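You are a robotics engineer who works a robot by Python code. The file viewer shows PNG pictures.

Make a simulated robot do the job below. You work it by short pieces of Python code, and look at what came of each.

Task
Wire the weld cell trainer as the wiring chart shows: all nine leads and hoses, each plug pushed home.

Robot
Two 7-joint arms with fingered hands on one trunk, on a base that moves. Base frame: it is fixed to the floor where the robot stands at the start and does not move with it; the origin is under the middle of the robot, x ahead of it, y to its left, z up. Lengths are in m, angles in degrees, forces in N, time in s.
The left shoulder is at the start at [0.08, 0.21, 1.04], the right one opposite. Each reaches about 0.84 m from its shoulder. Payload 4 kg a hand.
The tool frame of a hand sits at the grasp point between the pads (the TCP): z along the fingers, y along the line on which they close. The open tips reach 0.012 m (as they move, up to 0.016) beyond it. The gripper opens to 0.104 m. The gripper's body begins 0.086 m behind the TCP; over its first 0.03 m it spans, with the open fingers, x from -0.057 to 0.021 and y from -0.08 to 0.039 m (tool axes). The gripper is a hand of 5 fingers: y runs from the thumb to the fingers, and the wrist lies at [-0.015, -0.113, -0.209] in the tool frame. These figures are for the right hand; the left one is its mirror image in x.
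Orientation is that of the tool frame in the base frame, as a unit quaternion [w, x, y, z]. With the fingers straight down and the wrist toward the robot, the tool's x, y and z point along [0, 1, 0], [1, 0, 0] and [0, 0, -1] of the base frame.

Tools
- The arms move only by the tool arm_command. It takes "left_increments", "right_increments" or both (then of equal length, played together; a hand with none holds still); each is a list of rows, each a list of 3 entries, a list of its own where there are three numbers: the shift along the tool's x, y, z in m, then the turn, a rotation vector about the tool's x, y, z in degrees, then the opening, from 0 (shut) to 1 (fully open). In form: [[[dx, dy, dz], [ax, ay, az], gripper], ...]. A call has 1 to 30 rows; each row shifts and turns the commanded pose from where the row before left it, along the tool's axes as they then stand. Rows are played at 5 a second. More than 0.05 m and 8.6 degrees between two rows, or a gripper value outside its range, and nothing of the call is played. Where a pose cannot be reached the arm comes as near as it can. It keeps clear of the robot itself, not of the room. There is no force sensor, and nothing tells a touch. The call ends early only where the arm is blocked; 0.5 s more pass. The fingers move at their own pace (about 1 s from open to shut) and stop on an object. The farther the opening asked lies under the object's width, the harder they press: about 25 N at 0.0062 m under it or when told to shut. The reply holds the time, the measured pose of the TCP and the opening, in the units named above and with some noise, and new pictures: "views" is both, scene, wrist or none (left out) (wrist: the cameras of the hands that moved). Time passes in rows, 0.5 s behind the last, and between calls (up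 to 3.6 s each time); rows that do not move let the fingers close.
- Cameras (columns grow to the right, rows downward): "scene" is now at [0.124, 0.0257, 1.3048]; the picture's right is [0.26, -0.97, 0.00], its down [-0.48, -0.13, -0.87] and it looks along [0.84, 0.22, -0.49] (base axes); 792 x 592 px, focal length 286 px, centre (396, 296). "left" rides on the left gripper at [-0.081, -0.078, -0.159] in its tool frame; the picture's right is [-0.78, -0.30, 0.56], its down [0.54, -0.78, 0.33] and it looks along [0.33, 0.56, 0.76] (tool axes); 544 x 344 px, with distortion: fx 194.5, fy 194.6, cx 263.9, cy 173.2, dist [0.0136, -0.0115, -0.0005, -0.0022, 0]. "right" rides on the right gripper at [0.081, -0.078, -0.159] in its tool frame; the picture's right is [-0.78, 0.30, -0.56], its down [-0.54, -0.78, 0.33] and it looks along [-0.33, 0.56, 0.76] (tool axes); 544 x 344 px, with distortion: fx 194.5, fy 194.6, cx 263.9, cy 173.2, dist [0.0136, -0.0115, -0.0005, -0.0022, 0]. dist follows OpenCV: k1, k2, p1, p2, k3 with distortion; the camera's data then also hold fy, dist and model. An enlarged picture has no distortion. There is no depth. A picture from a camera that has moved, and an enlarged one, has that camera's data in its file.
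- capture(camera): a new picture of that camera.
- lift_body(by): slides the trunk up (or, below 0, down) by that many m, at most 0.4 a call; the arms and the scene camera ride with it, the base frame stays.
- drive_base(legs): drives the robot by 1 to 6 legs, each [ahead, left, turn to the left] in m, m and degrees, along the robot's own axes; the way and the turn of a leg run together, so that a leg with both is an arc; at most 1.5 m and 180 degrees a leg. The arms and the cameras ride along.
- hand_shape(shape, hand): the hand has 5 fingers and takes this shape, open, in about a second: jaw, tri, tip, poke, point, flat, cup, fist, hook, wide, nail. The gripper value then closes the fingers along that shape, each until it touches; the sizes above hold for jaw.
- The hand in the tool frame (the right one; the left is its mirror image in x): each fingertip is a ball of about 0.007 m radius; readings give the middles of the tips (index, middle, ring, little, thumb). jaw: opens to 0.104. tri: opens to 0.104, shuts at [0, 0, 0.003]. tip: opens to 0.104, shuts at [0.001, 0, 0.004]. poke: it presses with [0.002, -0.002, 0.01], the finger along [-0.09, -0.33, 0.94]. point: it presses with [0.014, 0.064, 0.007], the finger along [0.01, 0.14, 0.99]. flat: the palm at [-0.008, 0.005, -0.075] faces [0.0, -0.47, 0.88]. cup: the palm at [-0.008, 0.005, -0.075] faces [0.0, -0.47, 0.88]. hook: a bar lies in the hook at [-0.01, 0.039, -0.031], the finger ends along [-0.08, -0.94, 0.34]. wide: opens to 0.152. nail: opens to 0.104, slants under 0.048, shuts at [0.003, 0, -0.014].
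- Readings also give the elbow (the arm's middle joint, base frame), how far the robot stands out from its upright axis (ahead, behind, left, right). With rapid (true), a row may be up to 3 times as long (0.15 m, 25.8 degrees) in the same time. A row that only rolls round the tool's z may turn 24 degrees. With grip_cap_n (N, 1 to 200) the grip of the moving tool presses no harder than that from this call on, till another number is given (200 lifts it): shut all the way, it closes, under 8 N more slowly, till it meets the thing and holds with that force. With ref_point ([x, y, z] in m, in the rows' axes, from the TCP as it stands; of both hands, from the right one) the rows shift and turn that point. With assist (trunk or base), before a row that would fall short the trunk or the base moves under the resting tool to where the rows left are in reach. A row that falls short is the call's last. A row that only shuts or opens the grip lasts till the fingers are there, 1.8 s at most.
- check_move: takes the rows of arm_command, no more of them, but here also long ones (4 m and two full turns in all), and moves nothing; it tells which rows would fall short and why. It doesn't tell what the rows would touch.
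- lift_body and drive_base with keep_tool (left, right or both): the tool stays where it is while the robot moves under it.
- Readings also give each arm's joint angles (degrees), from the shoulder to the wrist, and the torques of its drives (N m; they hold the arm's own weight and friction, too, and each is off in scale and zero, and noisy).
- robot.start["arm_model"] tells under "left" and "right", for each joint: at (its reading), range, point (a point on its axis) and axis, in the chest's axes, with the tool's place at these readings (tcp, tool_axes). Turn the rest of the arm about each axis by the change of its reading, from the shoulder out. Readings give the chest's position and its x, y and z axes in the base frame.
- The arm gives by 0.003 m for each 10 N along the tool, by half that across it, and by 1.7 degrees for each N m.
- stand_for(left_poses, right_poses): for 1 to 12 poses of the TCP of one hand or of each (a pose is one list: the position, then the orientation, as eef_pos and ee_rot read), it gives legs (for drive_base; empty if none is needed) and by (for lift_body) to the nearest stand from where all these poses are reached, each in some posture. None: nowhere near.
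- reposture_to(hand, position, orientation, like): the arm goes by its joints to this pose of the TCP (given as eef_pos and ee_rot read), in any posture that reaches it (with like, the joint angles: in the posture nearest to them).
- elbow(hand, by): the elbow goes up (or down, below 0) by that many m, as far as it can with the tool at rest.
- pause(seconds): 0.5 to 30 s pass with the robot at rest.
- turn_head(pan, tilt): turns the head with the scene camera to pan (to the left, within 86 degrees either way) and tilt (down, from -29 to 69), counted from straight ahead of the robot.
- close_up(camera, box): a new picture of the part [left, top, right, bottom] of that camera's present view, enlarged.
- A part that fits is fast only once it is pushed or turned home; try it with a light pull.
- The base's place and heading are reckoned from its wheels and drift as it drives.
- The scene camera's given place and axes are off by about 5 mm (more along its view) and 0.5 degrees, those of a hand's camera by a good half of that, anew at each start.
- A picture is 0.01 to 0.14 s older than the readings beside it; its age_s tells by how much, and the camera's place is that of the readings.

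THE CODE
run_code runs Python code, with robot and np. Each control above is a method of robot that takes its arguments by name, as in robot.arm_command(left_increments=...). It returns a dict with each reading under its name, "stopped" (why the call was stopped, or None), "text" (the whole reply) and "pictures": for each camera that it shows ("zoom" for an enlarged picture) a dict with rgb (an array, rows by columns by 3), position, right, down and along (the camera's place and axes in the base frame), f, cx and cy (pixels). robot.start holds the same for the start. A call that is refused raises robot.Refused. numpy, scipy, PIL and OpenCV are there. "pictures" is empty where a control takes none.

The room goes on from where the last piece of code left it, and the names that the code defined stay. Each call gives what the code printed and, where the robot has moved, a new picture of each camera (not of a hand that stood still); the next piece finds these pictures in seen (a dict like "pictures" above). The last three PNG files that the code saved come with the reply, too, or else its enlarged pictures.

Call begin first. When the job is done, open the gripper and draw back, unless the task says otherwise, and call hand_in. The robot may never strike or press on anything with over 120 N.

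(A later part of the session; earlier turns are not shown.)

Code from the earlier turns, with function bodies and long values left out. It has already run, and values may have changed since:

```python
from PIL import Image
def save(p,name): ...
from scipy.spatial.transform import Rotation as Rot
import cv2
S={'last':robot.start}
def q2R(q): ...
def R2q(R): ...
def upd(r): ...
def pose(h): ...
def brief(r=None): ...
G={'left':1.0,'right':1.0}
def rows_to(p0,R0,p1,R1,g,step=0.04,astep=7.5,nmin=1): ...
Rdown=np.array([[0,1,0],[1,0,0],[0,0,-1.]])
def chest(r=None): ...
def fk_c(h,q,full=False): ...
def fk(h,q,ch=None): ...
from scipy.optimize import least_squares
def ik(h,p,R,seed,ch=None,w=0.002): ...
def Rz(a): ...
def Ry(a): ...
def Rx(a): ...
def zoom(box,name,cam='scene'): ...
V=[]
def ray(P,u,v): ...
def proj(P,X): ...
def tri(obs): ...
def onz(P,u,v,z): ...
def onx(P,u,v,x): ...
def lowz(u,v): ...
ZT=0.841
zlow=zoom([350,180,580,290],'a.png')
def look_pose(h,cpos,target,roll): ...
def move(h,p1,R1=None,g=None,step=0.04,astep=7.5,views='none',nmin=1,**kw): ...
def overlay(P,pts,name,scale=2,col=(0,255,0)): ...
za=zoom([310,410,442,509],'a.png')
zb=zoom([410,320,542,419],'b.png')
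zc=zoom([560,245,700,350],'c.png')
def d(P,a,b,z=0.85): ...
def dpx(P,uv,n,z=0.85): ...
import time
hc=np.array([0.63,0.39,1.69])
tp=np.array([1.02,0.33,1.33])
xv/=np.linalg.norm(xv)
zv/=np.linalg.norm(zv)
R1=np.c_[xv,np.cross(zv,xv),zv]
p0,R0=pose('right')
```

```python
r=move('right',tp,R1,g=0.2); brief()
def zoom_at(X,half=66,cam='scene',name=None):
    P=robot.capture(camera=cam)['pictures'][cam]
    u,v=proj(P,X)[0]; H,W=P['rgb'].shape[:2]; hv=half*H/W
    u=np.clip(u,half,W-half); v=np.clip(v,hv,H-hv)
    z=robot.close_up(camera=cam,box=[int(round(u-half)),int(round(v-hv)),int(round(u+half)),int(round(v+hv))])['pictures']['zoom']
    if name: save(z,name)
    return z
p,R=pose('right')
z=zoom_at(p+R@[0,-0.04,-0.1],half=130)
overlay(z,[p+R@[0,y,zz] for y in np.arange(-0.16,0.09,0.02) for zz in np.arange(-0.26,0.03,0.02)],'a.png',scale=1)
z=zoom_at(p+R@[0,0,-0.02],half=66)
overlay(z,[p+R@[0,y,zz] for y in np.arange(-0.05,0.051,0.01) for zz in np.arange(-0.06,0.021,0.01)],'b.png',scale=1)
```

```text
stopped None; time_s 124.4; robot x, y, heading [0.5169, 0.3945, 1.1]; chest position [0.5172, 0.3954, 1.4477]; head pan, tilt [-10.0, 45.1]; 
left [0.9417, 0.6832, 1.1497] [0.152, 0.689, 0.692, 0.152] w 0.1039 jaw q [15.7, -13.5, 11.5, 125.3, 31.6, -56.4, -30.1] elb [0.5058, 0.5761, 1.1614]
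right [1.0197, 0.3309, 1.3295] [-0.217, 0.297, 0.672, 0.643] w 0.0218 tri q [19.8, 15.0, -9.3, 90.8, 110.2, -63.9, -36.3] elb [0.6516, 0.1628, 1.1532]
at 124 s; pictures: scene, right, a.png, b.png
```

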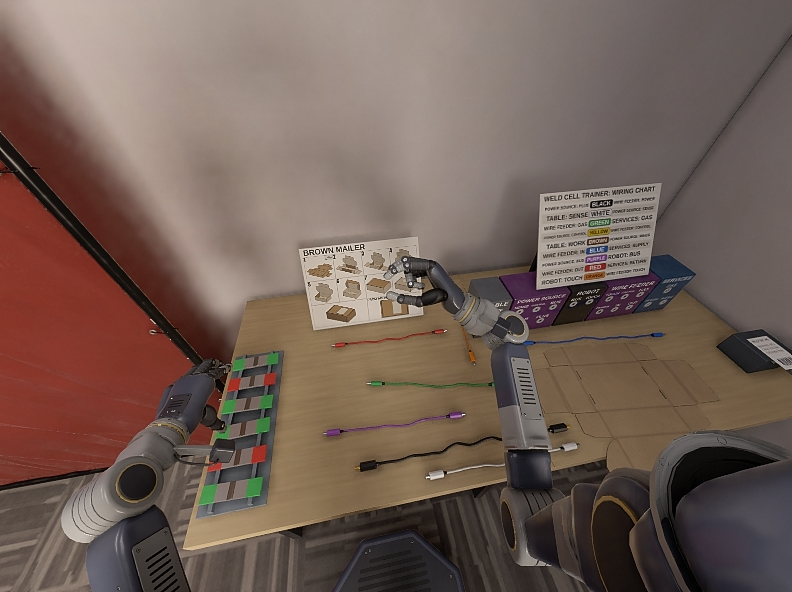

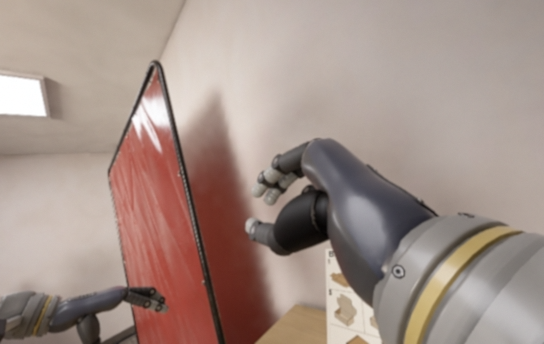

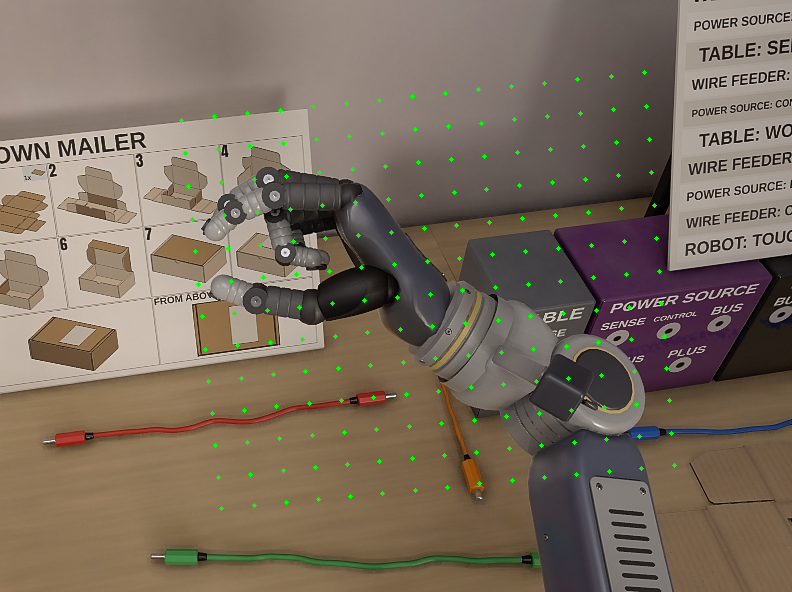

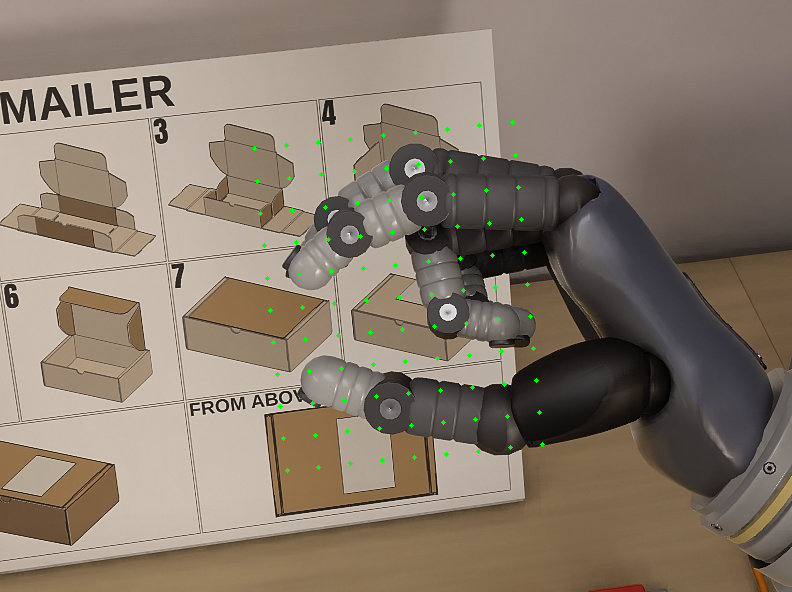

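```python
print('leg',onz(V[2],391,500,0),onz(V[1],380,437,0), 'left leg',onz(V[1],220,470,0))
SP={'T_SENSE':(90,255),'T_WORK':(92,319),'PS_SENSE':(176,253),'PS_CONTROL':(233,252),'PS_BUS':(289,251),'PS_MINUS':(196,317),'PS_PLUS':(267,315),'R_BUS':(358,250),'R_TOUCH':(413,249),'WF_TOUCH':(480,248),'WF_CONTROL':(533,247),'WF_GAS':(586,246),'WF_POWER':(474,310),'WF_IN':(526,308),'WF_OUT':(578,307),'S_GAS':(681,244),'S_RETURN':(644,305),'S_SUPPLY':(697,304)}
nrm=np.array([1,0.0265,0]);nrm/=np.linalg.norm(nrm); p00=np.array([1.2045,-0.032,0.9])
def onplane(P,u,v,p0,n):
    o,d=ray(P,u,v); return o+d*((p0-o)@n)/(d@n)
SOCK={k:onplane(zlow,*v,p00,nrm) for k,v in SP.items()}
from scipy import ndimage as ndi
def rect(P,X,n,half=0.03,res=0.00025):
    e1=np.cross(n,[0,0,1.]); e1/=np.linalg.norm(e1); e2=np.array([0,0,-1.])
    g=np.arange(-half,half+1e-9,res); A,B=np.meshgrid(g,g)
    W=X+A[...,None]*e1+B[...,None]*e2
    uv=proj(P,W.reshape(-1,3)).reshape(len(g),len(g),2).astype(np.float32)
    im=cv2.remap(P['rgb'],uv[...,0]-0.5*OFF,uv[...,1]-0.5*OFF,cv2.INTER_LINEAR,borderValue=0)
    return im,g,e1,e2
OFF=1
def ring(P,X,n,half=0.03,RR=0.0135,ret=False):
    res=0.00025
    im,g,e1,e2=rect(P,X,n,half,res)
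    m=im.min(axis=2).astype(np.float32)
    k=int(0.0165/res); gg=np.arange(-k,k+1)*res; A,B=np.meshgrid(gg,gg); rr=np.hypot(A,B)
    T=((rr<RR)&(rr>0.0045)).astype(np.float32)
    c=cv2.matchTemplate(m,cv2.GaussianBlur(T,(0,0),2),cv2.TM_CCOEFF_NORMED)
    _,sc,_,(ix,iy)=cv2.minMaxLoc(c); cx,cy=ix+k,iy+k
    # edge fit
    ms=cv2.GaussianBlur(m,(0,0),1.5)
    for it in range(2):
        th=np.linspace(0,2*np.pi,72,endpoint=False); rs=np.arange(RR-0.003,RR+0.003,res/2)/res
        xs=cx+np.cos(th)[:,None]*rs; ys=cy+np.sin(th)[:,None]*rs
        pr=ndi.map_coordinates(ms,[ys,xs],order=1); gr=-np.gradient(pr,axis=1); gr=np.clip(gr,0,None)**3
        re=(gr*rs).sum(1)/(gr.sum(1)+1e-9); ex=cx+np.cos(th)*re; ey=cy+np.sin(th)*re
        s=least_squares(lambda p:np.hypot(ex-p[0],ey-p[1])-p[2],[cx,cy,RR/res],loss='cauchy',f_scale=0.7)
        cx,cy,rad=s.x
    err=np.percentile(np.abs(s.fun),75)*res*1000
    Xc=X+(g[0]+cx*res)*e1+(g[0]+cy*res)*e2
    out=dict(X=Xc,uv=proj(P,Xc)[0],sc=sc,rad=rad*res*1000,err=err)
    if ret:
        im=im.copy(); cv2.circle(im,(int(cx*16),int(cy*16)),int(rad*16),(0,255,0),1,cv2.LINE_AA,4); out['im']=im
    return out
ims=[]
for k,X in SOCK.items():
    o=ring(zlow,X,nrm,ret=True); ims.append(o['im']); print(k,o['X'],round(o['sc'],2),round(o['rad'],2),round(o['err'],2)); SOCK[k]=o['X']
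Image.fromarray(np.vstack([np.hstack(ims[i:i+6]) for i in (0,6,12)])).resize((964,482)).save('a.png')
```

```text
leg [ 0.8597 -0.0551  0.    ] [ 0.8653 -0.0532  0.    ] left leg [0.8421 0.8066 0.    ]
T_SENSE [ 1.2045 -0.0313  0.9605] 0.93 13.58 0.14
T_WORK [ 1.2045 -0.0317  0.8927] 0.9 13.56 0.11
PS_SENSE [ 1.2069 -0.124   0.961 ] 0.97 13.56 0.1
PS_CONTROL [ 1.2086 -0.1859  0.9614] 0.97 13.58 0.09
PS_BUS [ 1.2102 -0.2478  0.9618] 0.97 13.55 0.1
PS_MINUS [ 1.2075 -0.1464  0.8934] 0.94 13.57 0.1
PS_PLUS [ 1.2096 -0.2262  0.8938] 0.94 13.61 0.11
R_BUS [ 1.2123 -0.3248  0.9622] 0.99 13.57 0.11
R_TOUCH [ 1.2139 -0.3867  0.9626] 0.99 13.59 0.12
WF_TOUCH [ 1.2159 -0.4636  0.963 ] 0.99 13.61 0.08
WF_CONTROL [ 1.2176 -0.5257  0.9634] 0.99 13.63 0.11
WF_GAS [ 1.2192 -0.5877  0.9638] 0.97 13.64 0.1
WF_POWER [ 1.216  -0.4641  0.8952] 0.96 13.61 0.1
WF_IN [ 1.2176 -0.5261  0.8955] 0.97 13.62 0.11
WF_OUT [ 1.2192 -0.5882  0.8959] 0.97 13.63 0.13
S_GAS [ 1.2222 -0.7009  0.9645] 0.96 13.68 0.13
S_RETURN [ 1.2214 -0.6682  0.8963] 0.96 13.68 0.1
S_SUPPLY [ 1.2231 -0.7344  0.8967] 0.97 13.66 0.14
at 124 s; pictures: a.png
```

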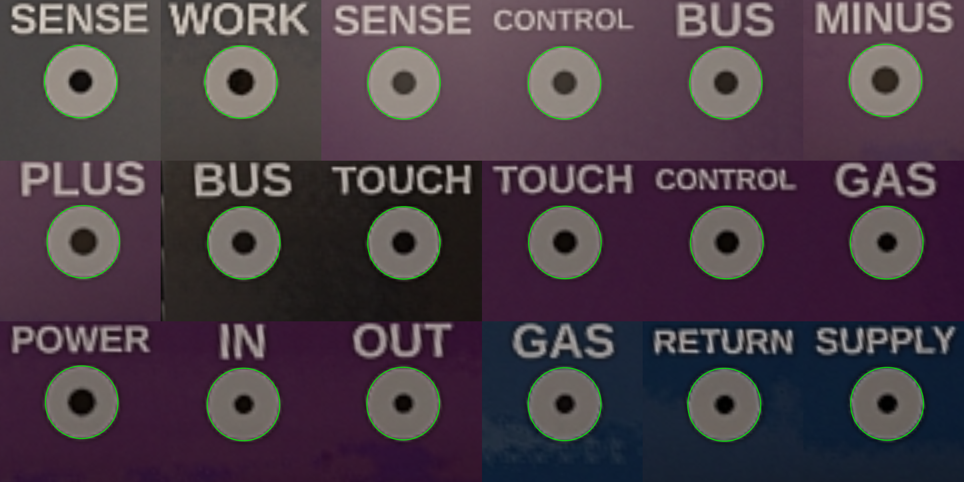

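```python
def seg(a,b,r0,r1,n): return [list(np.array(a)+(np.array(b)-np.array(a))*t)+[r0+(r1-r0)*t] for t in np.linspace(0,1,n)]
def hand_spheres(h,w=0.025,shape='tri'):
    e=(w-0.022)/2
    s=[]
    xi=0.009 if shape=='tri' else 0.0
    s+=seg([xi,0.018+e,0.004],[xi,0.03+e*.8,-0.008],0.007,0.008,3)+seg([xi,0.03+e*.8,-0.008],[0.009,0.036+e*.5,-0.032],0.008,0.01,3)+seg([0.009,0.036+e*.5,-0.032],[0.009,0.032,-0.08],0.01,0.012,4)
    if shape=='tri': s+=seg([-0.009,0.018+e,0.004],[-0.009,0.034+e*.8,-0.006],0.007,0.008,3)+seg([-0.009,0.034+e*.8,-0.006],[-0.009,0.047+e*.5,-0.03],0.008,0.01,3)+seg([-0.009,0.047+e*.5,-0.03],[-0.009,0.034,-0.08],0.01,0.012,4)
    else: s+=seg([-0.009,0.0,-0.04],[-0.009,0.03,-0.033],0.009,0.01,3)+seg([-0.009,0.03,-0.033],[-0.009,0.034,-0.08],0.01,0.012,4)
    s+=seg([0,-0.018-e,0.003],[0,-0.026-e*.8,-0.015],0.007,0.009,3)+seg([0,-0.026-e*.8,-0.015],[0.003,-0.04-e*.4,-0.05],0.009,0.011,3)+seg([0.003,-0.037-e*.4,-0.06],[0.003,-0.03,-0.095],0.016,0.016,3)
    for x,z in ((-0.027,-0.036),(-0.046,-0.046)):
        s+=seg([x,-0.005,z-0.003],[x,0.028,z],0.009,0.01,3)+seg([x,0.028,z],[x,0.025,-0.085],0.01,0.011,3)
    for x in (0.004,-0.016,-0.038): s+=seg([x,0.022,-0.088],[x*.6-0.006,-0.045,-0.125],0.017,0.02,4)
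    W=np.array([-0.015,-0.113,-0.209]); a=np.array([0,0.6,0.8])
    s+=seg(W+a*0.095,W+a*0.05,0.036,0.04,3)+[list(W)+[0.048]]
    c=np.array([0.081,-0.078,-0.159])-0.012*np.array([-0.33,0.56,0.76])
    s+=[list(c)+[0.028]]+seg(c,W+a*0.06,0.013,0.013,4)
    s=np.array(s)
    if h=='left': s[:,0]*=-1
    return s
# room model in the panel frame: origin T_WORK foot, ex into the panel, ey to the left
PF={'o':np.array([1.2045,-0.0315,0.]),'a':np.degrees(np.arctan(0.0265))}
def toP(X): return (np.atleast_2d(X)-PF['o'])@Rz(PF['a'])
def fromP(X): return np.array(X)@Rz(PF['a']).T+PF['o']
def dbox(X,lo,hi):
    d=np.maximum(np.array(lo)-X,X-np.array(hi)); return np.linalg.norm(np.maximum(d,0),axis=1)+np.minimum(d.max(1),0)
def envd(X):
    Q=toP(X); D={}
    D['table']=dbox(Q,[-0.44,-0.95,0.79],[0.36,0.9,ZT])
    D['card']=dbox(Q,[-0.62,-0.65,0.83],[-0.07,-0.06,ZT+0.005])
    D['panel']=dbox(Q,[0,-0.75,0.8],[0.12,0.05,1.023])
    c=np.array([0.02,0,1.025]); u=np.array([0.175,0,0.27]); L=np.linalg.norm(u); u/=L; n=np.array([u[2],0,-u[0]])
    D['chart']=dbox(np.c_[(Q-c)@u,Q[:,1],(Q-c)@n],[0,-0.57,-0.01],[L,-0.135,0.01])
    D['post']=np.minimum(dbox(Q,[0.12,-0.24,0.8],[0.16,-0.2,1.25]),dbox(Q,[0.12,-0.51,0.8],[0.16,-0.47,1.25]))
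    D['wall']=np.minimum(0.345-Q[:,0],Q[:,1]+0.94)
    D['sign']=dbox(Q,[0.12,0.2,0.8],[0.3,0.62,1.08])
    return D
def clear(h,p,R,q=None,w=0.025,shape='tri',ch=None,skip_tips=False):
    s=hand_spheres(h,w,shape)
    if skip_tips: s=s[s[:,2]<-0.02]
    X=p+s[:,:3]@R.T; r=s[:,3]
    if q is not None:
        pts=fk(h,q,ch)[2]; a=np.array(seg(pts[1],pts[3],0.05,0.05,5)+seg(pts[3],pts[5],0.05,0.04,7)); X=np.r_[X,a[:,:3]]; r=np.r_[r,a[:,3]]
    return {k:round(float((v-r).min()),3) for k,v in envd(X).items()}
r=move('right',[0.95,0.12,1.2],Ry(-15)@Rdown)
r=upd(robot.drive_base(legs=[[-0.04,-0.45,0]])); brief()
r=upd(robot.lift_body(by=-0.15))
r=upd(robot.turn_head(pan=-20,tilt=40)); brief()
```

```text
stopped None; time_s 130.3; robot x, y, heading [0.4859, -0.0619, 1.9]; chest position [0.4895, -0.0567, 1.4478]; head pan, tilt [-10.0, 45.1]; 
left [0.9103, 0.2357, 1.1495] [0.153, 0.685, 0.696, 0.152] w 0.1039 jaw q [15.7, -13.4, 11.5, 125.2, 31.5, -56.4, -30.0] elb [0.4763, 0.1215, 1.1613]
right [0.9289, -0.3288, 1.2025] [0.093, 0.695, 0.707, 0.092] w 0.0218 tri q [33.6, 5.5, -8.6, 129.9, 19.2, -85.8, -16.1] elb [0.5823, -0.2756, 1.1492]
stopped None; time_s 133.8; robot x, y, heading [0.4858, -0.0621, 1.9]; chest position [0.4889, -0.0601, 1.3002]; head pan, tilt [-20.0, 40.0]; 
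left [0.9098, 0.2342, 1.0] [0.152, 0.685, 0.696, 0.154] w 0.1039 jaw q [15.1, -13.6, 11.9, 125.0, 31.6, -55.9, -30.1] elb [0.48, 0.125, 1.0134]
right [0.9274, -0.3318, 1.0512] [0.091, 0.696, 0.706, 0.092] w 0.0218 tri q [33.2, 5.1, -8.2, 129.8, 19.2, -85.3, -16.3] elb [0.5784, -0.2743, 1.0001]
at 134 s; pictures: scene, right, left
```

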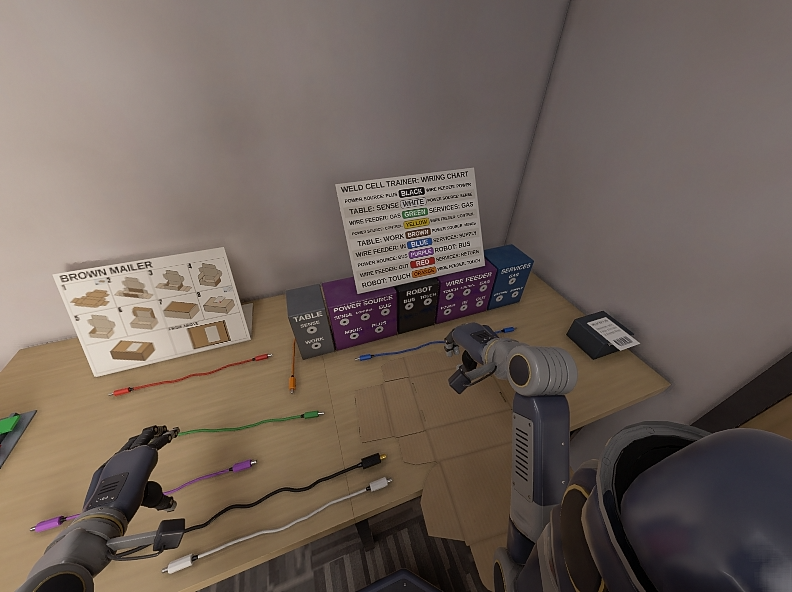

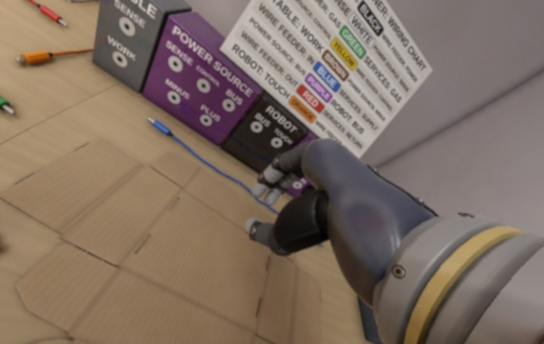

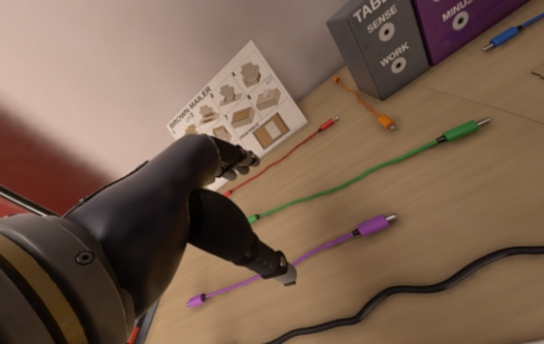

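```python
OBS=[]; FR=[]
CORR={'scene':np.zeros(6),'left':np.zeros(6),'right':np.zeros(6)}
def fix(P,cam):
    # corrected copy of a picture's camera data
    c=CORR[cam]; M=np.c_[P['right'],P['down'],P['along']]
    U,_,Vt=np.linalg.svd(M); M=U@Vt
    Q=dict(P); Q['position']=np.array(P['position'])+M@c[:3]; M2=M@Rot.from_rotvec(c[3:]).as_matrix()
    Q['right'],Q['down'],Q['along']=M2.T; Q['raw']=(np.array(P['position']),M); return Q
def cap(cam): return fix(robot.capture(camera=cam)['pictures'][cam],cam)
def zm(cam,u,v,mag=6):
    W,H=(792,592) if cam=='scene' else (544,344); hw=W/mag/2; hh=H/mag/2
    u=np.clip(u,hw,W-hw); v=np.clip(v,hh,H-hh)
    return fix(robot.close_up(camera=cam,box=[int(round(u-hw)),int(round(v-hh)),int(round(u+hw)),int(round(v+hh))])['pictures']['zoom'],cam)
def collect(cam,names=None,mag=None,minsc=0.8,half=0.03,store=True,mincos=0.3):
    P=cap(cam); H,W=P['rgb'].shape[:2]; mag=mag or (6 if cam=='scene' else 4)
    n=Rz(PF['a'])@[1,0,0]
    todo={}
    for k in (names or SOCK):
        X=SOCK[k]; dv=X-P['position']
        if dv@P['along']<0.05 or dv@n/np.linalg.norm(dv)<mincos: continue
        u,v=proj(P,X)[0]
        if 15<u<W-15 and 15<v<H-15: todo[k]=(u,v)
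    out={}; fid=len(FR)
    while todo:
        k0=min(todo,key=lambda k:todo[k][0]); u0,v0=todo[k0]
        near=[k for k in todo if todo[k][0]-u0<W/mag*0.62 and abs(todo[k][1]-v0)<H/mag*0.45]
        uv=np.array([todo[k] for k in near]); c=(uv.min(0)+uv.max(0))/2
        z=zm(cam,c[0],c[1],mag)
        for k in near:
            del todo[k]
            o=ring(z,SOCK[k],n,half)
            if o['sc']>minsc and o['err']<0.35 and abs(o['rad']-13.55)<0.6:
                out[k]=dict(cam=cam,fid=fid,k=k,xy=np.array([(o['uv'][0]-z['cx'])/z['f'],(o['uv'][1]-z['cy'])/z['f']]),raw=z['raw'],X=o['X'],rad=o['rad'],P={a:b for a,b in z.items() if a!='rgb'},uv=o['uv'])
    if store: FR.append(dict(cam=cam,last={a:b for a,b in S['last'].items() if a not in('pictures','text')})); OBS.extend(out.values())
    return out
t=time.time()
for cam in ['scene','right','left']:
    o=collect(cam); print(cam,len(o),time.time()-t)
    for k,v in list(o.items())[:18:3]: print('  ',k,(v['X']-SOCK[k])*1000,round(v['rad'],2))
```

```text
scene 18 3.797156572341919
   T_SENSE [ 0.074  -2.7919 -3.7824] 13.63
   PS_CONTROL [ 0.093  -3.5102 -4.1613] 13.67
   PS_PLUS [ 0.0974 -3.674  -4.7645] 13.73
   WF_TOUCH [ 0.1296 -4.8921 -4.9259] 13.7
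   WF_POWER [ 0.1298 -4.8963 -5.4712] 13.69
   S_GAS [ 0.1627 -6.1389 -5.5813] 13.74
right 9 7.433258056640625
   T_WORK [ 0.0521 -1.9656  4.4561] 13.69
   PS_MINUS [ 0.0581 -2.1914  3.3184] 13.82
   R_BUS [ 0.0814 -3.0705  2.1121] 13.85
left 3 8.972749948501587
   T_SENSE [ 0.0937 -3.5369  8.9753] 13.78
at 134 s; pictures: 114_zoom.png, 116_zoom.png, 117_zoom.png
```

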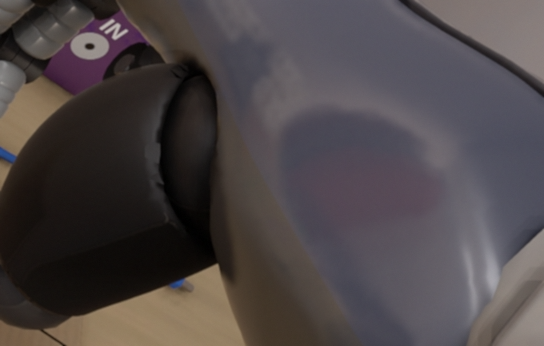

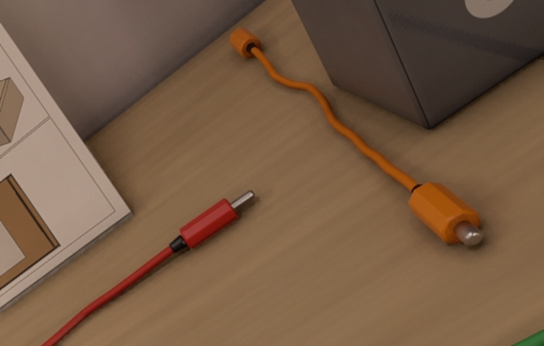

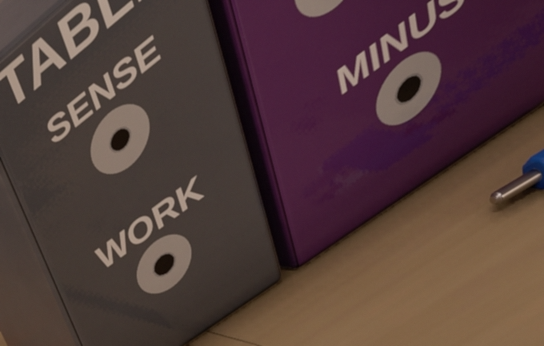

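```python
def nP(): return Rz(PF['a'])@np.array([1.,0,0])
def Rplug(h,a,th,rho=0):
    # tool orientation holding a plug whose pin points along a; rho>0 rolls the wrist toward the hand's own side
    a=np.array(a,float); a/=np.linalg.norm(a); up=np.array([0,0,1.]); up=up-a*(up@a); up/=np.linalg.norm(up)
    up=Rot.from_rotvec(a*np.radians(rho if h=='right' else -rho)).as_matrix()@up
    t=np.radians(th); x=np.cos(t)*a+np.sin(t)*up; z=np.sin(t)*a-np.cos(t)*up
    if h=='left': x=-x
    return np.c_[x,np.cross(z,x),z]
def path_check(h,p1,R1,p0=None,R0=None,q=None,w=None,verbose=True,skip_tips=False):
    if p0 is None: p0,R0=pose(h)
    q=np.array(S['last'][h+'_joint angles']) if q is None else q
    w=w or max(0.015,S['last'][h+'_grip_width']); dR=Rot.from_matrix(R0.T@R1).as_rotvec()
    n=int(max(1,np.ceil(np.linalg.norm(p1-p0)/0.05),np.ceil(np.degrees(np.linalg.norm(dR))/15)))
    worst={};em=0
    for i in range(1,n+1):
        p=p0+(p1-p0)*i/n; R=R0@Rot.from_rotvec(dR*i/n).as_matrix()
        q,e,a=ik(h,p,R,q); em=max(em,e+a/300)
        for k,v in clear(h,p,R,q,w,S['last'][h+'_shape'],skip_tips=skip_tips).items(): worst[k]=min(worst.get(k,9),v)
    if verbose: print('q',q.round(0),'err %.4f'%em,{k:v for k,v in worst.items() if v<0.06})
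    return q,em,min(worst.values())
def dummy(): Image.fromarray(np.zeros((8,8,3),np.uint8)).save('x.png')
CP=[([1.03,-0.30,1.02],Ry(-25)@Rdown),([1.08,-0.40,0.97],Rz(-30)@Ry(-20)@Rdown),([1.05,-0.42,0.97],Rplug('right',nP(),50,20)),([1.10,-0.30,0.93],Rplug('right',nP(),35,30)),([1.10,-0.2,0.95],Rplug('right',nP(),20,0)),([1.12,-0.2,0.93],Rplug('right',nP(),30,55)),([1.05,-0.12,0.95],Rplug('right',nP(),50,50)),([1.1,-0.25,0.93],Rz(10)@Ry(-45)@Rdown),([1.06,-0.45,0.93],Ry(-50)@Rdown),([1.0,-0.33,1.05],Ry(-15)@Rdown)]
p0,R0=pose('right'); q=None
for p,R in CP:
    q,e,c=path_check('right',np.array(p),R,p0,R0,q); p0,R0=np.array(p),R
```

```text
q [ 25.   7. -14. 112.  10. -57.  -8.] err 0.0000 {}
q [ 20.  18. -11.  92. -20. -57.  27.] err 0.0000 {}
q [ 16.  12.   3.  98. -12. -65.  97.] err 0.0000 {}
q [  6.  26.  -1.  81.  -9. -79. 106.] err 0.0000 {'card': 0.059}
q [ -12.   42.  -16.   60.  -31. -100.  115.] err 0.0000 {}
q [ -1.  32.   8.  71.  11. -80. 107.] err 0.0000 {'table': 0.053, 'card': 0.048}
q [-20.  14.  -0.  94. -12. -72. 146.] err 0.0000 {'table': 0.059, 'card': 0.054}
q [ 22.   5. -15.  81.  76. -16. -76.] err 0.0006 {}
q [ 40.   8.   0.  74.  95. -38. -99.] err 0.0000 {}
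q [ 25.  16.  -8. 116.  14. -81. -10.] err 0.0001 {}
at 134 s; pictures: none, as the robot has not moved
```

```python
for i in [0,1,2,3,4,5,6,9]:
    p,R=CP[i]
    r=move('right',p,R); 
    r=upd(robot.pause(seconds=0.5))
    o=collect('right',mincos=0.25); pp,RR=pose('right')
    print(i,len(o),((pp-p)*1000).round(1),np.degrees(Rot.from_matrix(R.T@RR).as_rotvec()).round(2),S['last']['right_joint angles'],S['last']['chest position'])
    if i==4: save(robot.capture(camera='scene')['pictures']['scene'],'a.png'); save(robot.capture(camera='right')['pictures']['right'],'b.png')
```

```text
0 8 [0.9 2.8 1.5] [-0.  0.  0.] [24.7, 7.1, -14.0, 112.4, 10.2, -57.8, -8.1] [0.4894, -0.0601, 1.2998]
1 6 [ 4.1 -2.2  0. ] [-0.23  0.02  0.05] [19.5, 18.4, -10.4, 91.3, -20.2, -56.7, 26.8] [0.4897, -0.0602, 1.2998]
2 11 [-4.5 -0.9 -2.1] [ 0.22 -0.19 -0.19] [15.0, 11.1, 5.0, 99.1, -11.0, -64.7, 95.8] [0.4894, -0.0602, 1.2998]
3 8 [1.9 1.1 0.4] [-0.38  0.21  0.25] [5.6, 26.1, -1.7, 81.5, -9.3, -79.4, 106.2] [0.4904, -0.0621, 1.2977]
4 6 [-0.8  0.6  0.6] [0.51 0.04 0.21] [-12.1, 41.5, -15.1, 62.1, -31.5, -100.2, 114.4] [0.4901, -0.0592, 1.2976]
5 8 [ 1.6 -4.1 -0.8] [-0.38 -0.23 -0.13] [-0.6, 32.3, 7.1, 71.6, 11.1, -81.3, 106.7] [0.4901, -0.0596, 1.2979]
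6 7 [-2.1 -0.6 -2.7] [-0.02  0.35 -0.14] [-19.9, 12.9, -0.1, 95.4, -12.6, -72.3, 146.2] [0.4882, -0.0599, 1.2969]
9 8 [0.8 1.4 4.5] [ 0.05  0.34 -0.12] [15.7, 17.6, 3.0, 116.3, 12.9, -83.5, -12.5] [0.4887, -0.0612, 1.2986]
at 155 s; pictures: scene, right, a.png, b.png
```

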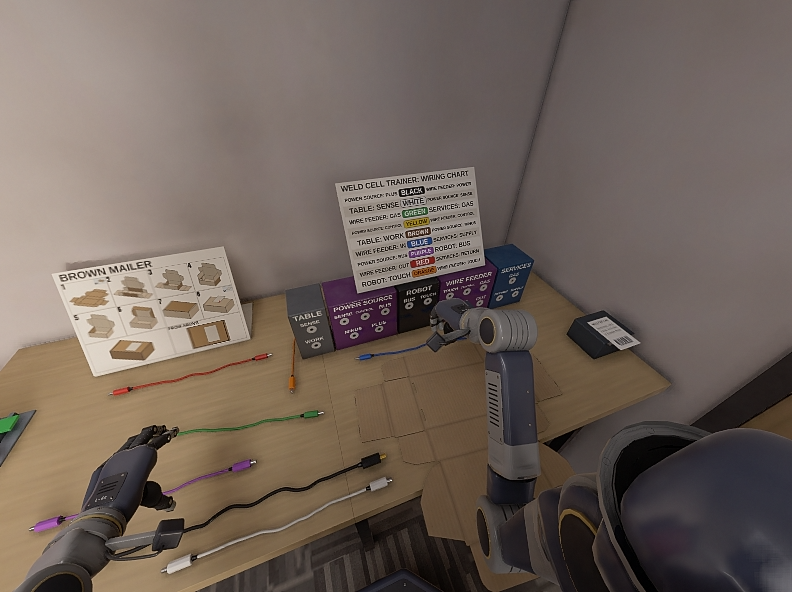

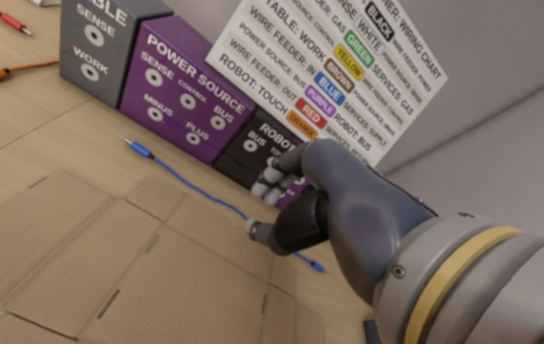

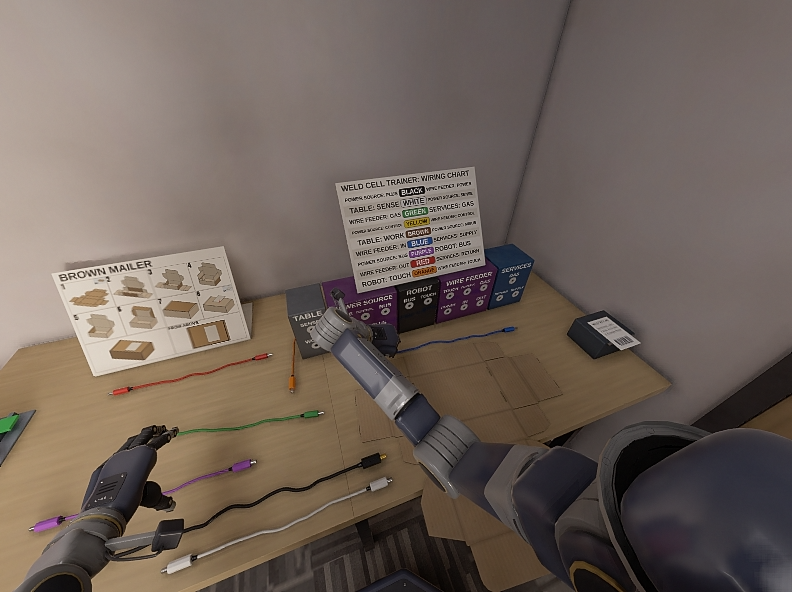

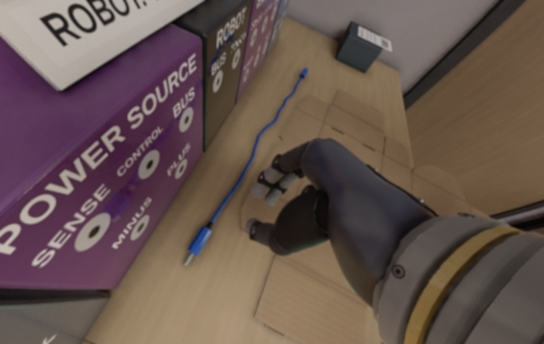

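```python
r=move('right',[0.9,-0.55,1.05],Ry(-15)@Rdown)
for pan,tilt in [(0,40),(-45,45),(-20,15),(-20,62),(15,25)]:
    r=upd(robot.turn_head(pan=pan,tilt=tilt)); print(pan,tilt,len(collect('scene')))
r=upd(robot.turn_head(pan=-20,tilt=40))
r=upd(robot.hand_shape(shape='tri',hand='left'))
CL=[([1.02,0.08,1.0],Rz(-25)@Ry(-25)@Rdown),([1.05,-0.02,0.98],Rz(-40)@Ry(-20)@Rdown),([1.08,0.0,0.95],Rplug('left',nP(),45,30)),([1.1,-0.1,0.94],Rplug('left',nP(),25,50)),([1.04,-0.12,0.97],Rplug('left',nP(),50,10)),([1.05,0.0,0.98],Rz(-10)@Ry(-20)@Rdown),([0.95,0.2,1.05],Ry(-20)@Rdown)]
p0,R0=pose('left'); q=None
for p,R in CL:
    q,e,c=path_check('left',np.array(p),R,p0,R0,q,w=0.03); p0,R0=np.array(p),R
dummy()
```

```text
0 40 18
-45 45 18
-20 15 18
-20 62 18
15 25 16
q [  3.  10.  -0. 105.  31. -60. -32.] err 0.0000 {}
q [ -4.  22.  -6.  89.  32. -61. -34.] err 0.0000 {}
q [-38.  29.  13.  78. -33. -79. 138.] err 0.0000 {}
q [-35.  43.  20.  60. -10. -79. 125.] err 0.0000 {}
q [-51.  42.  -0.  54. -52. -94. 158.] err 0.0000 {}
q [-13.  16.  -8.  96.  -8. -56.  11.] err 0.0000 {}
q [  7.   5.   8. 125.  15. -75. -14.] err 0.0000 {}
at 166 s; pictures: scene, right, x.png
```

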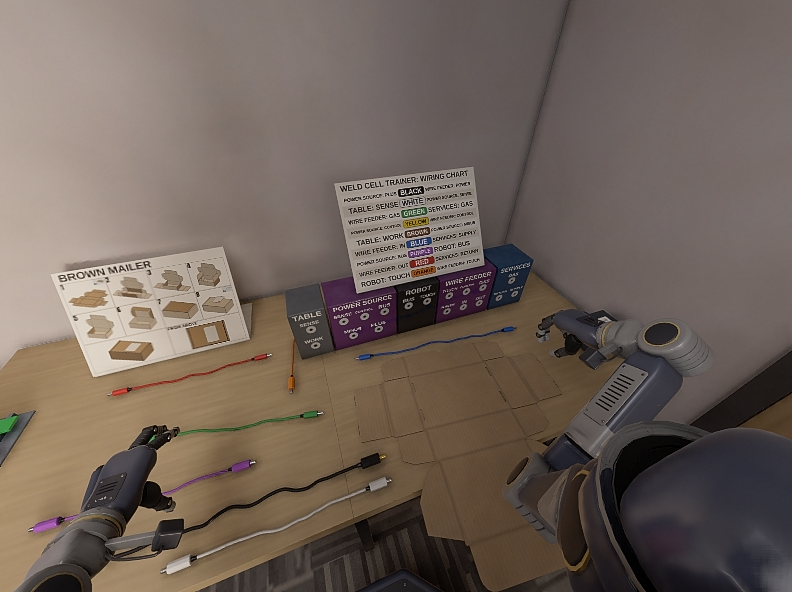

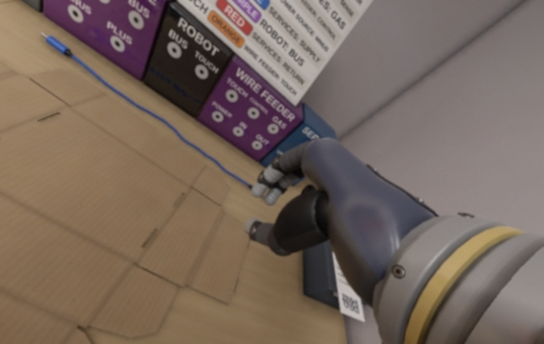

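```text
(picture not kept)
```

```python
collect('right')
for i,(p,R) in enumerate(CL):
    r=move('left',p,R,g=0.2); r=upd(robot.pause(seconds=0.5))
    o=collect('left',mincos=0.25); pp,RR=pose('left')
    print(i,len(o),((pp-p)*1000).round(1))
names=list(SOCK); cams=['scene','left','right']
def BA(obs,sig_t=0.0005,sig_r=0.0015):
    fids=sorted({o['fid'] for o in obs}); fi={f:i for i,f in enumerate(fids)}
    ci=np.array([cams.index(o['cam']) for o in obs]); ki=np.array([names.index(o['k']) for o in obs]); ff=np.array([fi[o['fid']] for o in obs])
    pos=np.array([o['raw'][0] for o in obs]); M=np.array([o['raw'][1] for o in obs]); xy=np.array([o['xy'] for o in obs])
    sg=np.where(ci==0,0.0003,0.0006)[:,None]
    def unpack(x): return x[:18].reshape(3,6),x[18:72].reshape(18,3),x[72:].reshape(-1,6)
    def res(x):
        C,X,F=unpack(x); c=C[ci]+F[ff]
        Y=np.einsum('nji,nj->ni',M,X[ki]-pos)-c[:,:3]
        Y=Rot.from_rotvec(c[:,3:]).inv().apply(Y)
        return np.r_[((Y[:,:2]/Y[:,2:]-xy)/sg).ravel(),(F[:,:3]/sig_t).ravel(),(F[:,3:]/sig_r).ravel(),(C[:,:3]/0.006).ravel(),(C[:,3:]/0.01).ravel()]
    x0=np.r_[np.zeros(18),np.array([SOCK[k] for k in names]).ravel(),np.zeros(6*len(fids))]
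    s=least_squares(res,x0,loss='soft_l1',f_scale=2,x_scale=0.001)
    C,X,F=unpack(s.x); e=s.fun[:2*len(obs)].reshape(-1,2)*sg
    for i,c in enumerate(cams): print(c,(C[i,:3]*1000).round(2),np.degrees(C[i,3:]).round(3),'rms mrad',(np.sqrt((e[ci==i]**2).mean())*1000).round(3))
    return C,X,F,fids
C,X,F,fids=BA(OBS)
for f,v in zip(fids,F): print(FR[f]['cam'],(v[:3]*1000).round(1),np.degrees(v[3:]).round(2))
for k,x in zip(names,X): print(k,x)
dummy()
```

```text
0 9 [ 0.9  1.7 -2. ]
1 11 [-0.2  0.6  1.1]
2 2 [-0.1 -1.5  0.6]
3 2 [ 2.  -2.   2.4]
4 6 [-2.1  2.7 -1.5]
5 7 [ 0.  -2.1  0.9]
6 4 [1.5 0.9 1.9]
scene [ 2.25 -4.   -5.74] [ 0.144 -0.216  0.218] rms mrad 0.033
left [2.28 0.89 3.06] [-0.074 -0.007 -0.154] rms mrad 0.134
right [-0.25 -0.39 -3.89] [ 0.162  0.27  -0.064] rms mrad 0.117
scene [-0.  -0.1 -0.1] [ 0.01 -0.    0.01]
right [-0.2 -0.1  0. ] [ 0.01 -0.02 -0.01]
left [ 0.  -0.3 -0.1] [ 0.07  0.01 -0.02]
right [-0.4  0.4 -0. ] [-0.06 -0.04 -0.01]
right [-0.1 -0.1 -0. ] [ 0.03  0.03 -0.01]
right [-0.9  0.  -0.3] [-0.03 -0.12  0.12]
right [0.5 0.3 0.1] [-0.05  0.04 -0.  ]
right [0.3 0.1 0.8] [ 0.07  0.04 -0.03]
right [ 0.  -0.5  0.1] [ 0.04  0.02 -0.04]
right [ 0.1 -0.5 -0.1] [ 0.02 -0.02  0.06]
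right [ 0.8  0.4 -0.6] [-0.    0.05 -0.03]
scene [ 0.1 -0.  -0.1] [-0.01  0.04 -0.04]
scene [-0.2 -0.1  0. ] [ 0.02 -0.07  0.06]
scene [-0.   0.1  0.4] [ 0.01 -0.04  0.05]
scene [-0.   0.  -0.3] [ 0.02  0.04 -0.01]
scene [ 0.2  0.1 -0. ] [-0.05  0.02 -0.06]
right [-0.1  0.  -0. ] [-0.01  0.01 -0.02]
left [ 0.  -0.5  0.3] [ 0.02 -0.09 -0.  ]
left [-0.   0.8 -0.3] [-0.04  0.05  0.06]
left [ 0.  -0.1  0.2] [ 0.01  0.01 -0.01]
left [-0.1  0.1 -0. ] [-0.01 -0.01 -0.  ]
left [ 0.9 -0.5  0.1] [-0.    0.07 -0.1 ]
left [-0.3  0.3 -0. ] [-0.04 -0.06  0.03]
left [-0.3  0.3 -0.1] [0.   0.02 0.03]
T_SENSE [ 1.2024 -0.033   0.9687]
T_WORK [ 1.2024 -0.0331  0.9009]
PS_SENSE [ 1.2045 -0.1258  0.9689]
PS_CONTROL [ 1.2059 -0.1877  0.9691]
PS_BUS [ 1.2074 -0.2495  0.9692]
PS_MINUS [ 1.2051 -0.1479  0.9012]
PS_PLUS [ 1.207  -0.2275  0.9013]
R_BUS [ 1.2092 -0.3263  0.9694]
R_TOUCH [ 1.2108 -0.3881  0.9694]
WF_TOUCH [ 1.2127 -0.465   0.9695]
WF_CONTROL [ 1.214  -0.5267  0.9697]
WF_GAS [ 1.2155 -0.5885  0.9699]
WF_POWER [ 1.2127 -0.465   0.9018]
WF_IN [ 1.2143 -0.5269  0.9018]
WF_OUT [ 1.2158 -0.5887  0.9019]
S_GAS [ 1.2181 -0.7011  0.9702]
S_RETURN [ 1.2174 -0.6682  0.9024]
S_SUPPLY [ 1.2194 -0.7344  0.9021]
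at 185 s; pictures: scene, left, x.png
```

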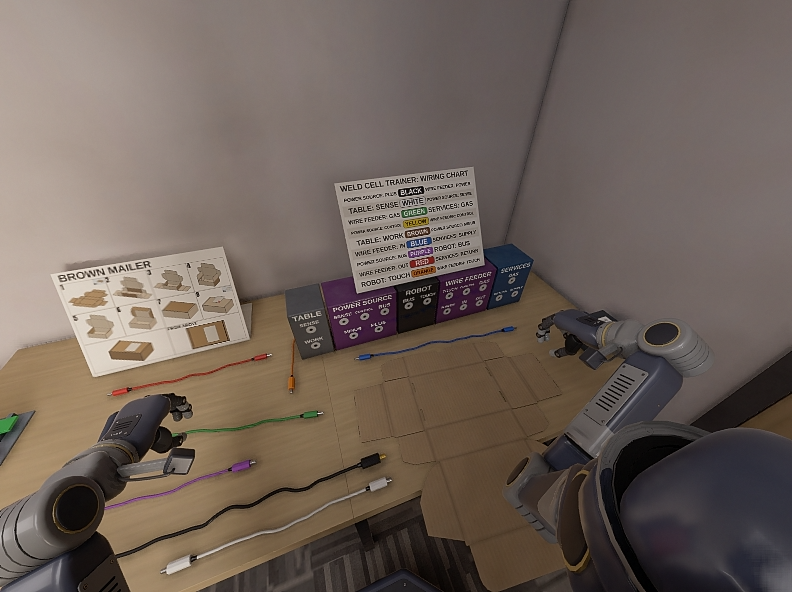

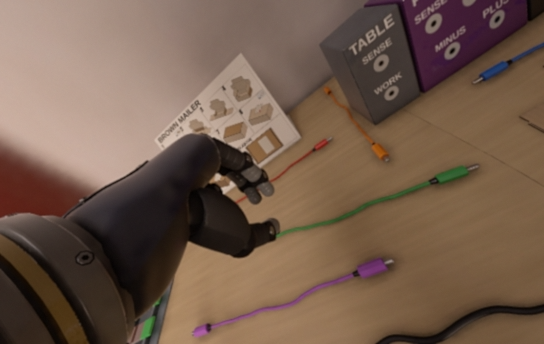

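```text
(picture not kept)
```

```python
for i,c in enumerate(cams): CORR[c]=C[i].copy()
Xs=X.copy()
A=np.polyfit(Xs[:,1],Xs[:,0],1); PF['a']=-np.degrees(np.arctan(A[0])); PF['o']=np.array([np.polyval(A,Xs[1,1]),Xs[1,1],0])
Q=toP(Xs); print(PF); print((Q*1000).round(1).T)
SM={k:np.array([0,Q[i,1],0.9694 if Q[i,2]>0.93 else 0.9016]) for i,k in enumerate(names)}
def set_sock():
    for k in SM: SOCK[k]=fromP(SM[k])
set_sock()
def zat(cam,X,mag=6,name=None):
    P=cap(cam); u,v=proj(P,X)[0]; z=zm(cam,u,v,mag)
    if name: save(z,name)
    return z
zA=zat('scene',[1.15,-0.12,0.85],6,'a.png'); zB=zat('scene',[1.14,-0.68,0.85],6,'b.png'); zC=zat('left',[1.17,-0.06,0.85],4,'c.png')
```

```text
{'o': array([ 1.2023, -0.0331,  0.    ]), 'a': np.float64(1.3712425312476555)}
[[   0.     0.1   -0.    -0.1   -0.1    0.     0.    -0.1   -0.     0.    -0.1   -0.1    0.1    0.1    0.1   -0.2   -0.1    0.3]
 [   0.1   -0.   -92.7 -154.6 -216.4 -114.8 -194.5 -293.2 -355.1 -431.9 -493.7 -555.6 -432.  -493.9 -555.8 -668.2 -635.3 -701.5]
 [ 968.7  900.9  968.9  969.1  969.2  901.2  901.3  969.4  969.4  969.5  969.7  969.9  901.8  901.8  901.9  970.2  902.4  902.1]]
at 185 s; pictures: a.png, b.png, c.png
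```

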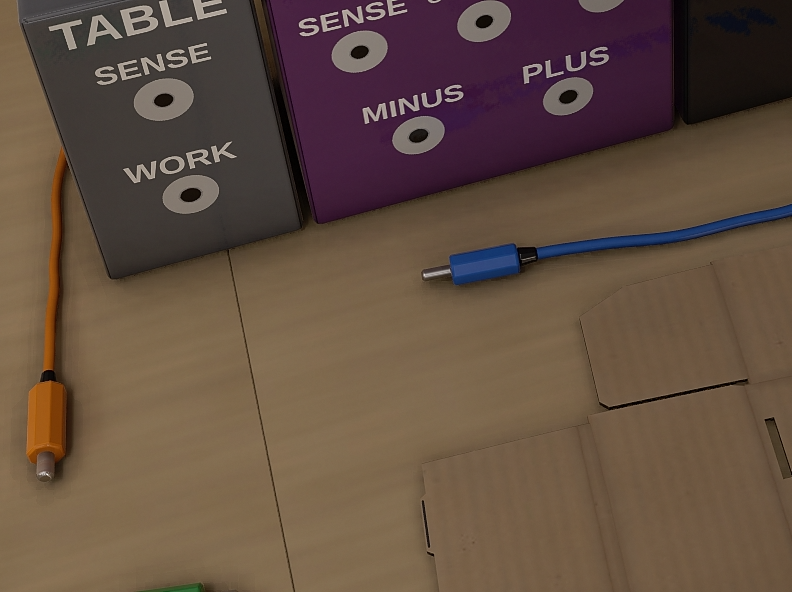

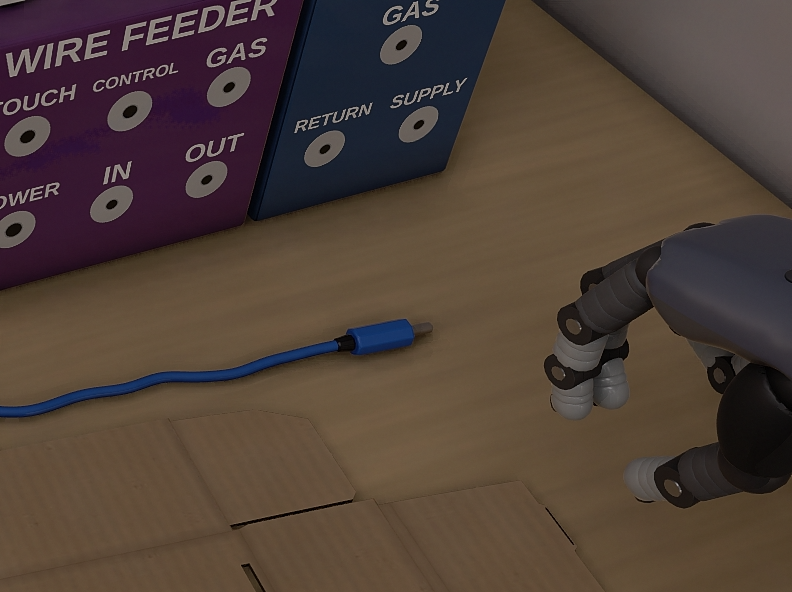

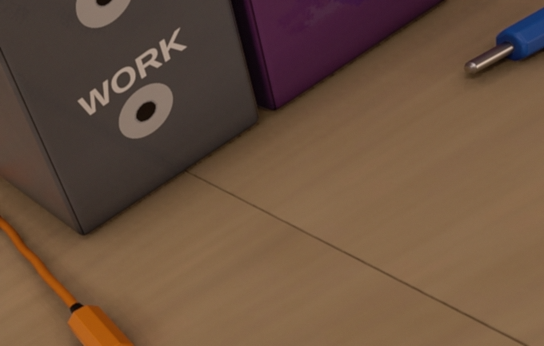

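```python
print(tri([(zA,229,251),(zC,186,171)])); print(tri([(zA,111,279),(zC,83,235)])); print(tri([(zA,422,275),(zC,466,69)]))
print(onplane(zA,229,251,PF['o'],nP()))
```

```text
(array([ 1.2041, -0.0432,  0.8512]), [0.0006251832422534844, 0.0006251832422534348])
(array([1.2019, 0.0152, 0.8543]), [0.0002485154219661021, 0.000248515421966246])
(array([ 1.1514, -0.1341,  0.859 ]), [0.00046966301733814865, 0.0004696630173377629])
[ 1.2026 -0.0436  0.8521]
at 185 s; pictures: none, as the robot has not moved
```

```python
ZT=0.851
def step(h,d,rv=(0,0,0),g=None,n=1,views='none',**kw):
    # shift d and turn rv given in base axes
    p,R=pose(h)
    if g is not None: G[h]=g
    rows=[[(R.T@np.array(d,float)/n).tolist(),(R.T@np.array(rv,float)/n).tolist(),float(G[h])]]*n
    r=upd(robot.arm_command(**{h+'_increments':rows},views=views,**kw))
    if r['stopped']: print('STOPPED',r['stopped'])
    return r
Pr1=cap('right'); Ps1=cap('scene')
r=move('right',[1.05,-0.42,0.98],Rplug('right',nP(),20,20))
p0=pose('right')[0]; tot=np.zeros(3)
for d in [(0,0,0),(0,0,0),(0,.001,0),(0,.001,0),(0,.001,0),(0,-.001,0),(0,-.001,0),(0,-.001,0),(0,0,.001),(0,0,.001),(0,0,-.001),(0,0,-.001),(.002,0,0),(.002,0,0),(-.002,0,0),(-.002,0,0)]:
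    r=step('right',d); tot+=d; print((tot*1000).round(1),((pose('right')[0]-p0)*1000).round(1),r['time_s'])
zA=zm('scene',385,270,6); save(zA,'a.png')
zB=zat('right',[1.23,-0.17,1.04],3,'b.png')
```

```text
[0. 0. 0.] [-1.2 -1.  -0.6] 188.5
[0. 0. 0.] [-1.1 -1.  -0.6] 188.8
[0. 1. 0.] [-0.5  0.2 -1.9] 189.5
[0. 2. 0.] [-0.4  2.1  0.4] 189.9
[0. 3. 0.] [-1.3  1.3 -0.9] 190.3
[0. 2. 0.] [-0.6  1.8 -0.7] 191.0
[0. 1. 0.] [-0.4  0.8 -2. ] 191.5
[0. 0. 0.] [-0.5  0.7 -2.1] 191.8
[0. 0. 1.] [-0.7  1.4 -1.5] 192.2
[0. 0. 2.] [-1.4  0.9  0.9] 192.7
[0. 0. 1.] [-1.9  0.1 -1.9] 193.5
[0. 0. 0.] [-1.9  0.  -2. ] 193.8
[2. 0. 0.] [ 1.5  0.3 -0.2] 194.3
[4. 0. 0.] [ 3.4  0.5 -1. ] 194.9
[2. 0. 0.] [1.4 1.  0.2] 195.4
[0. 0. 0.] [-0.1  0.  -1.6] 195.8
at 196 s; pictures: scene, right, a.png, b.png
```

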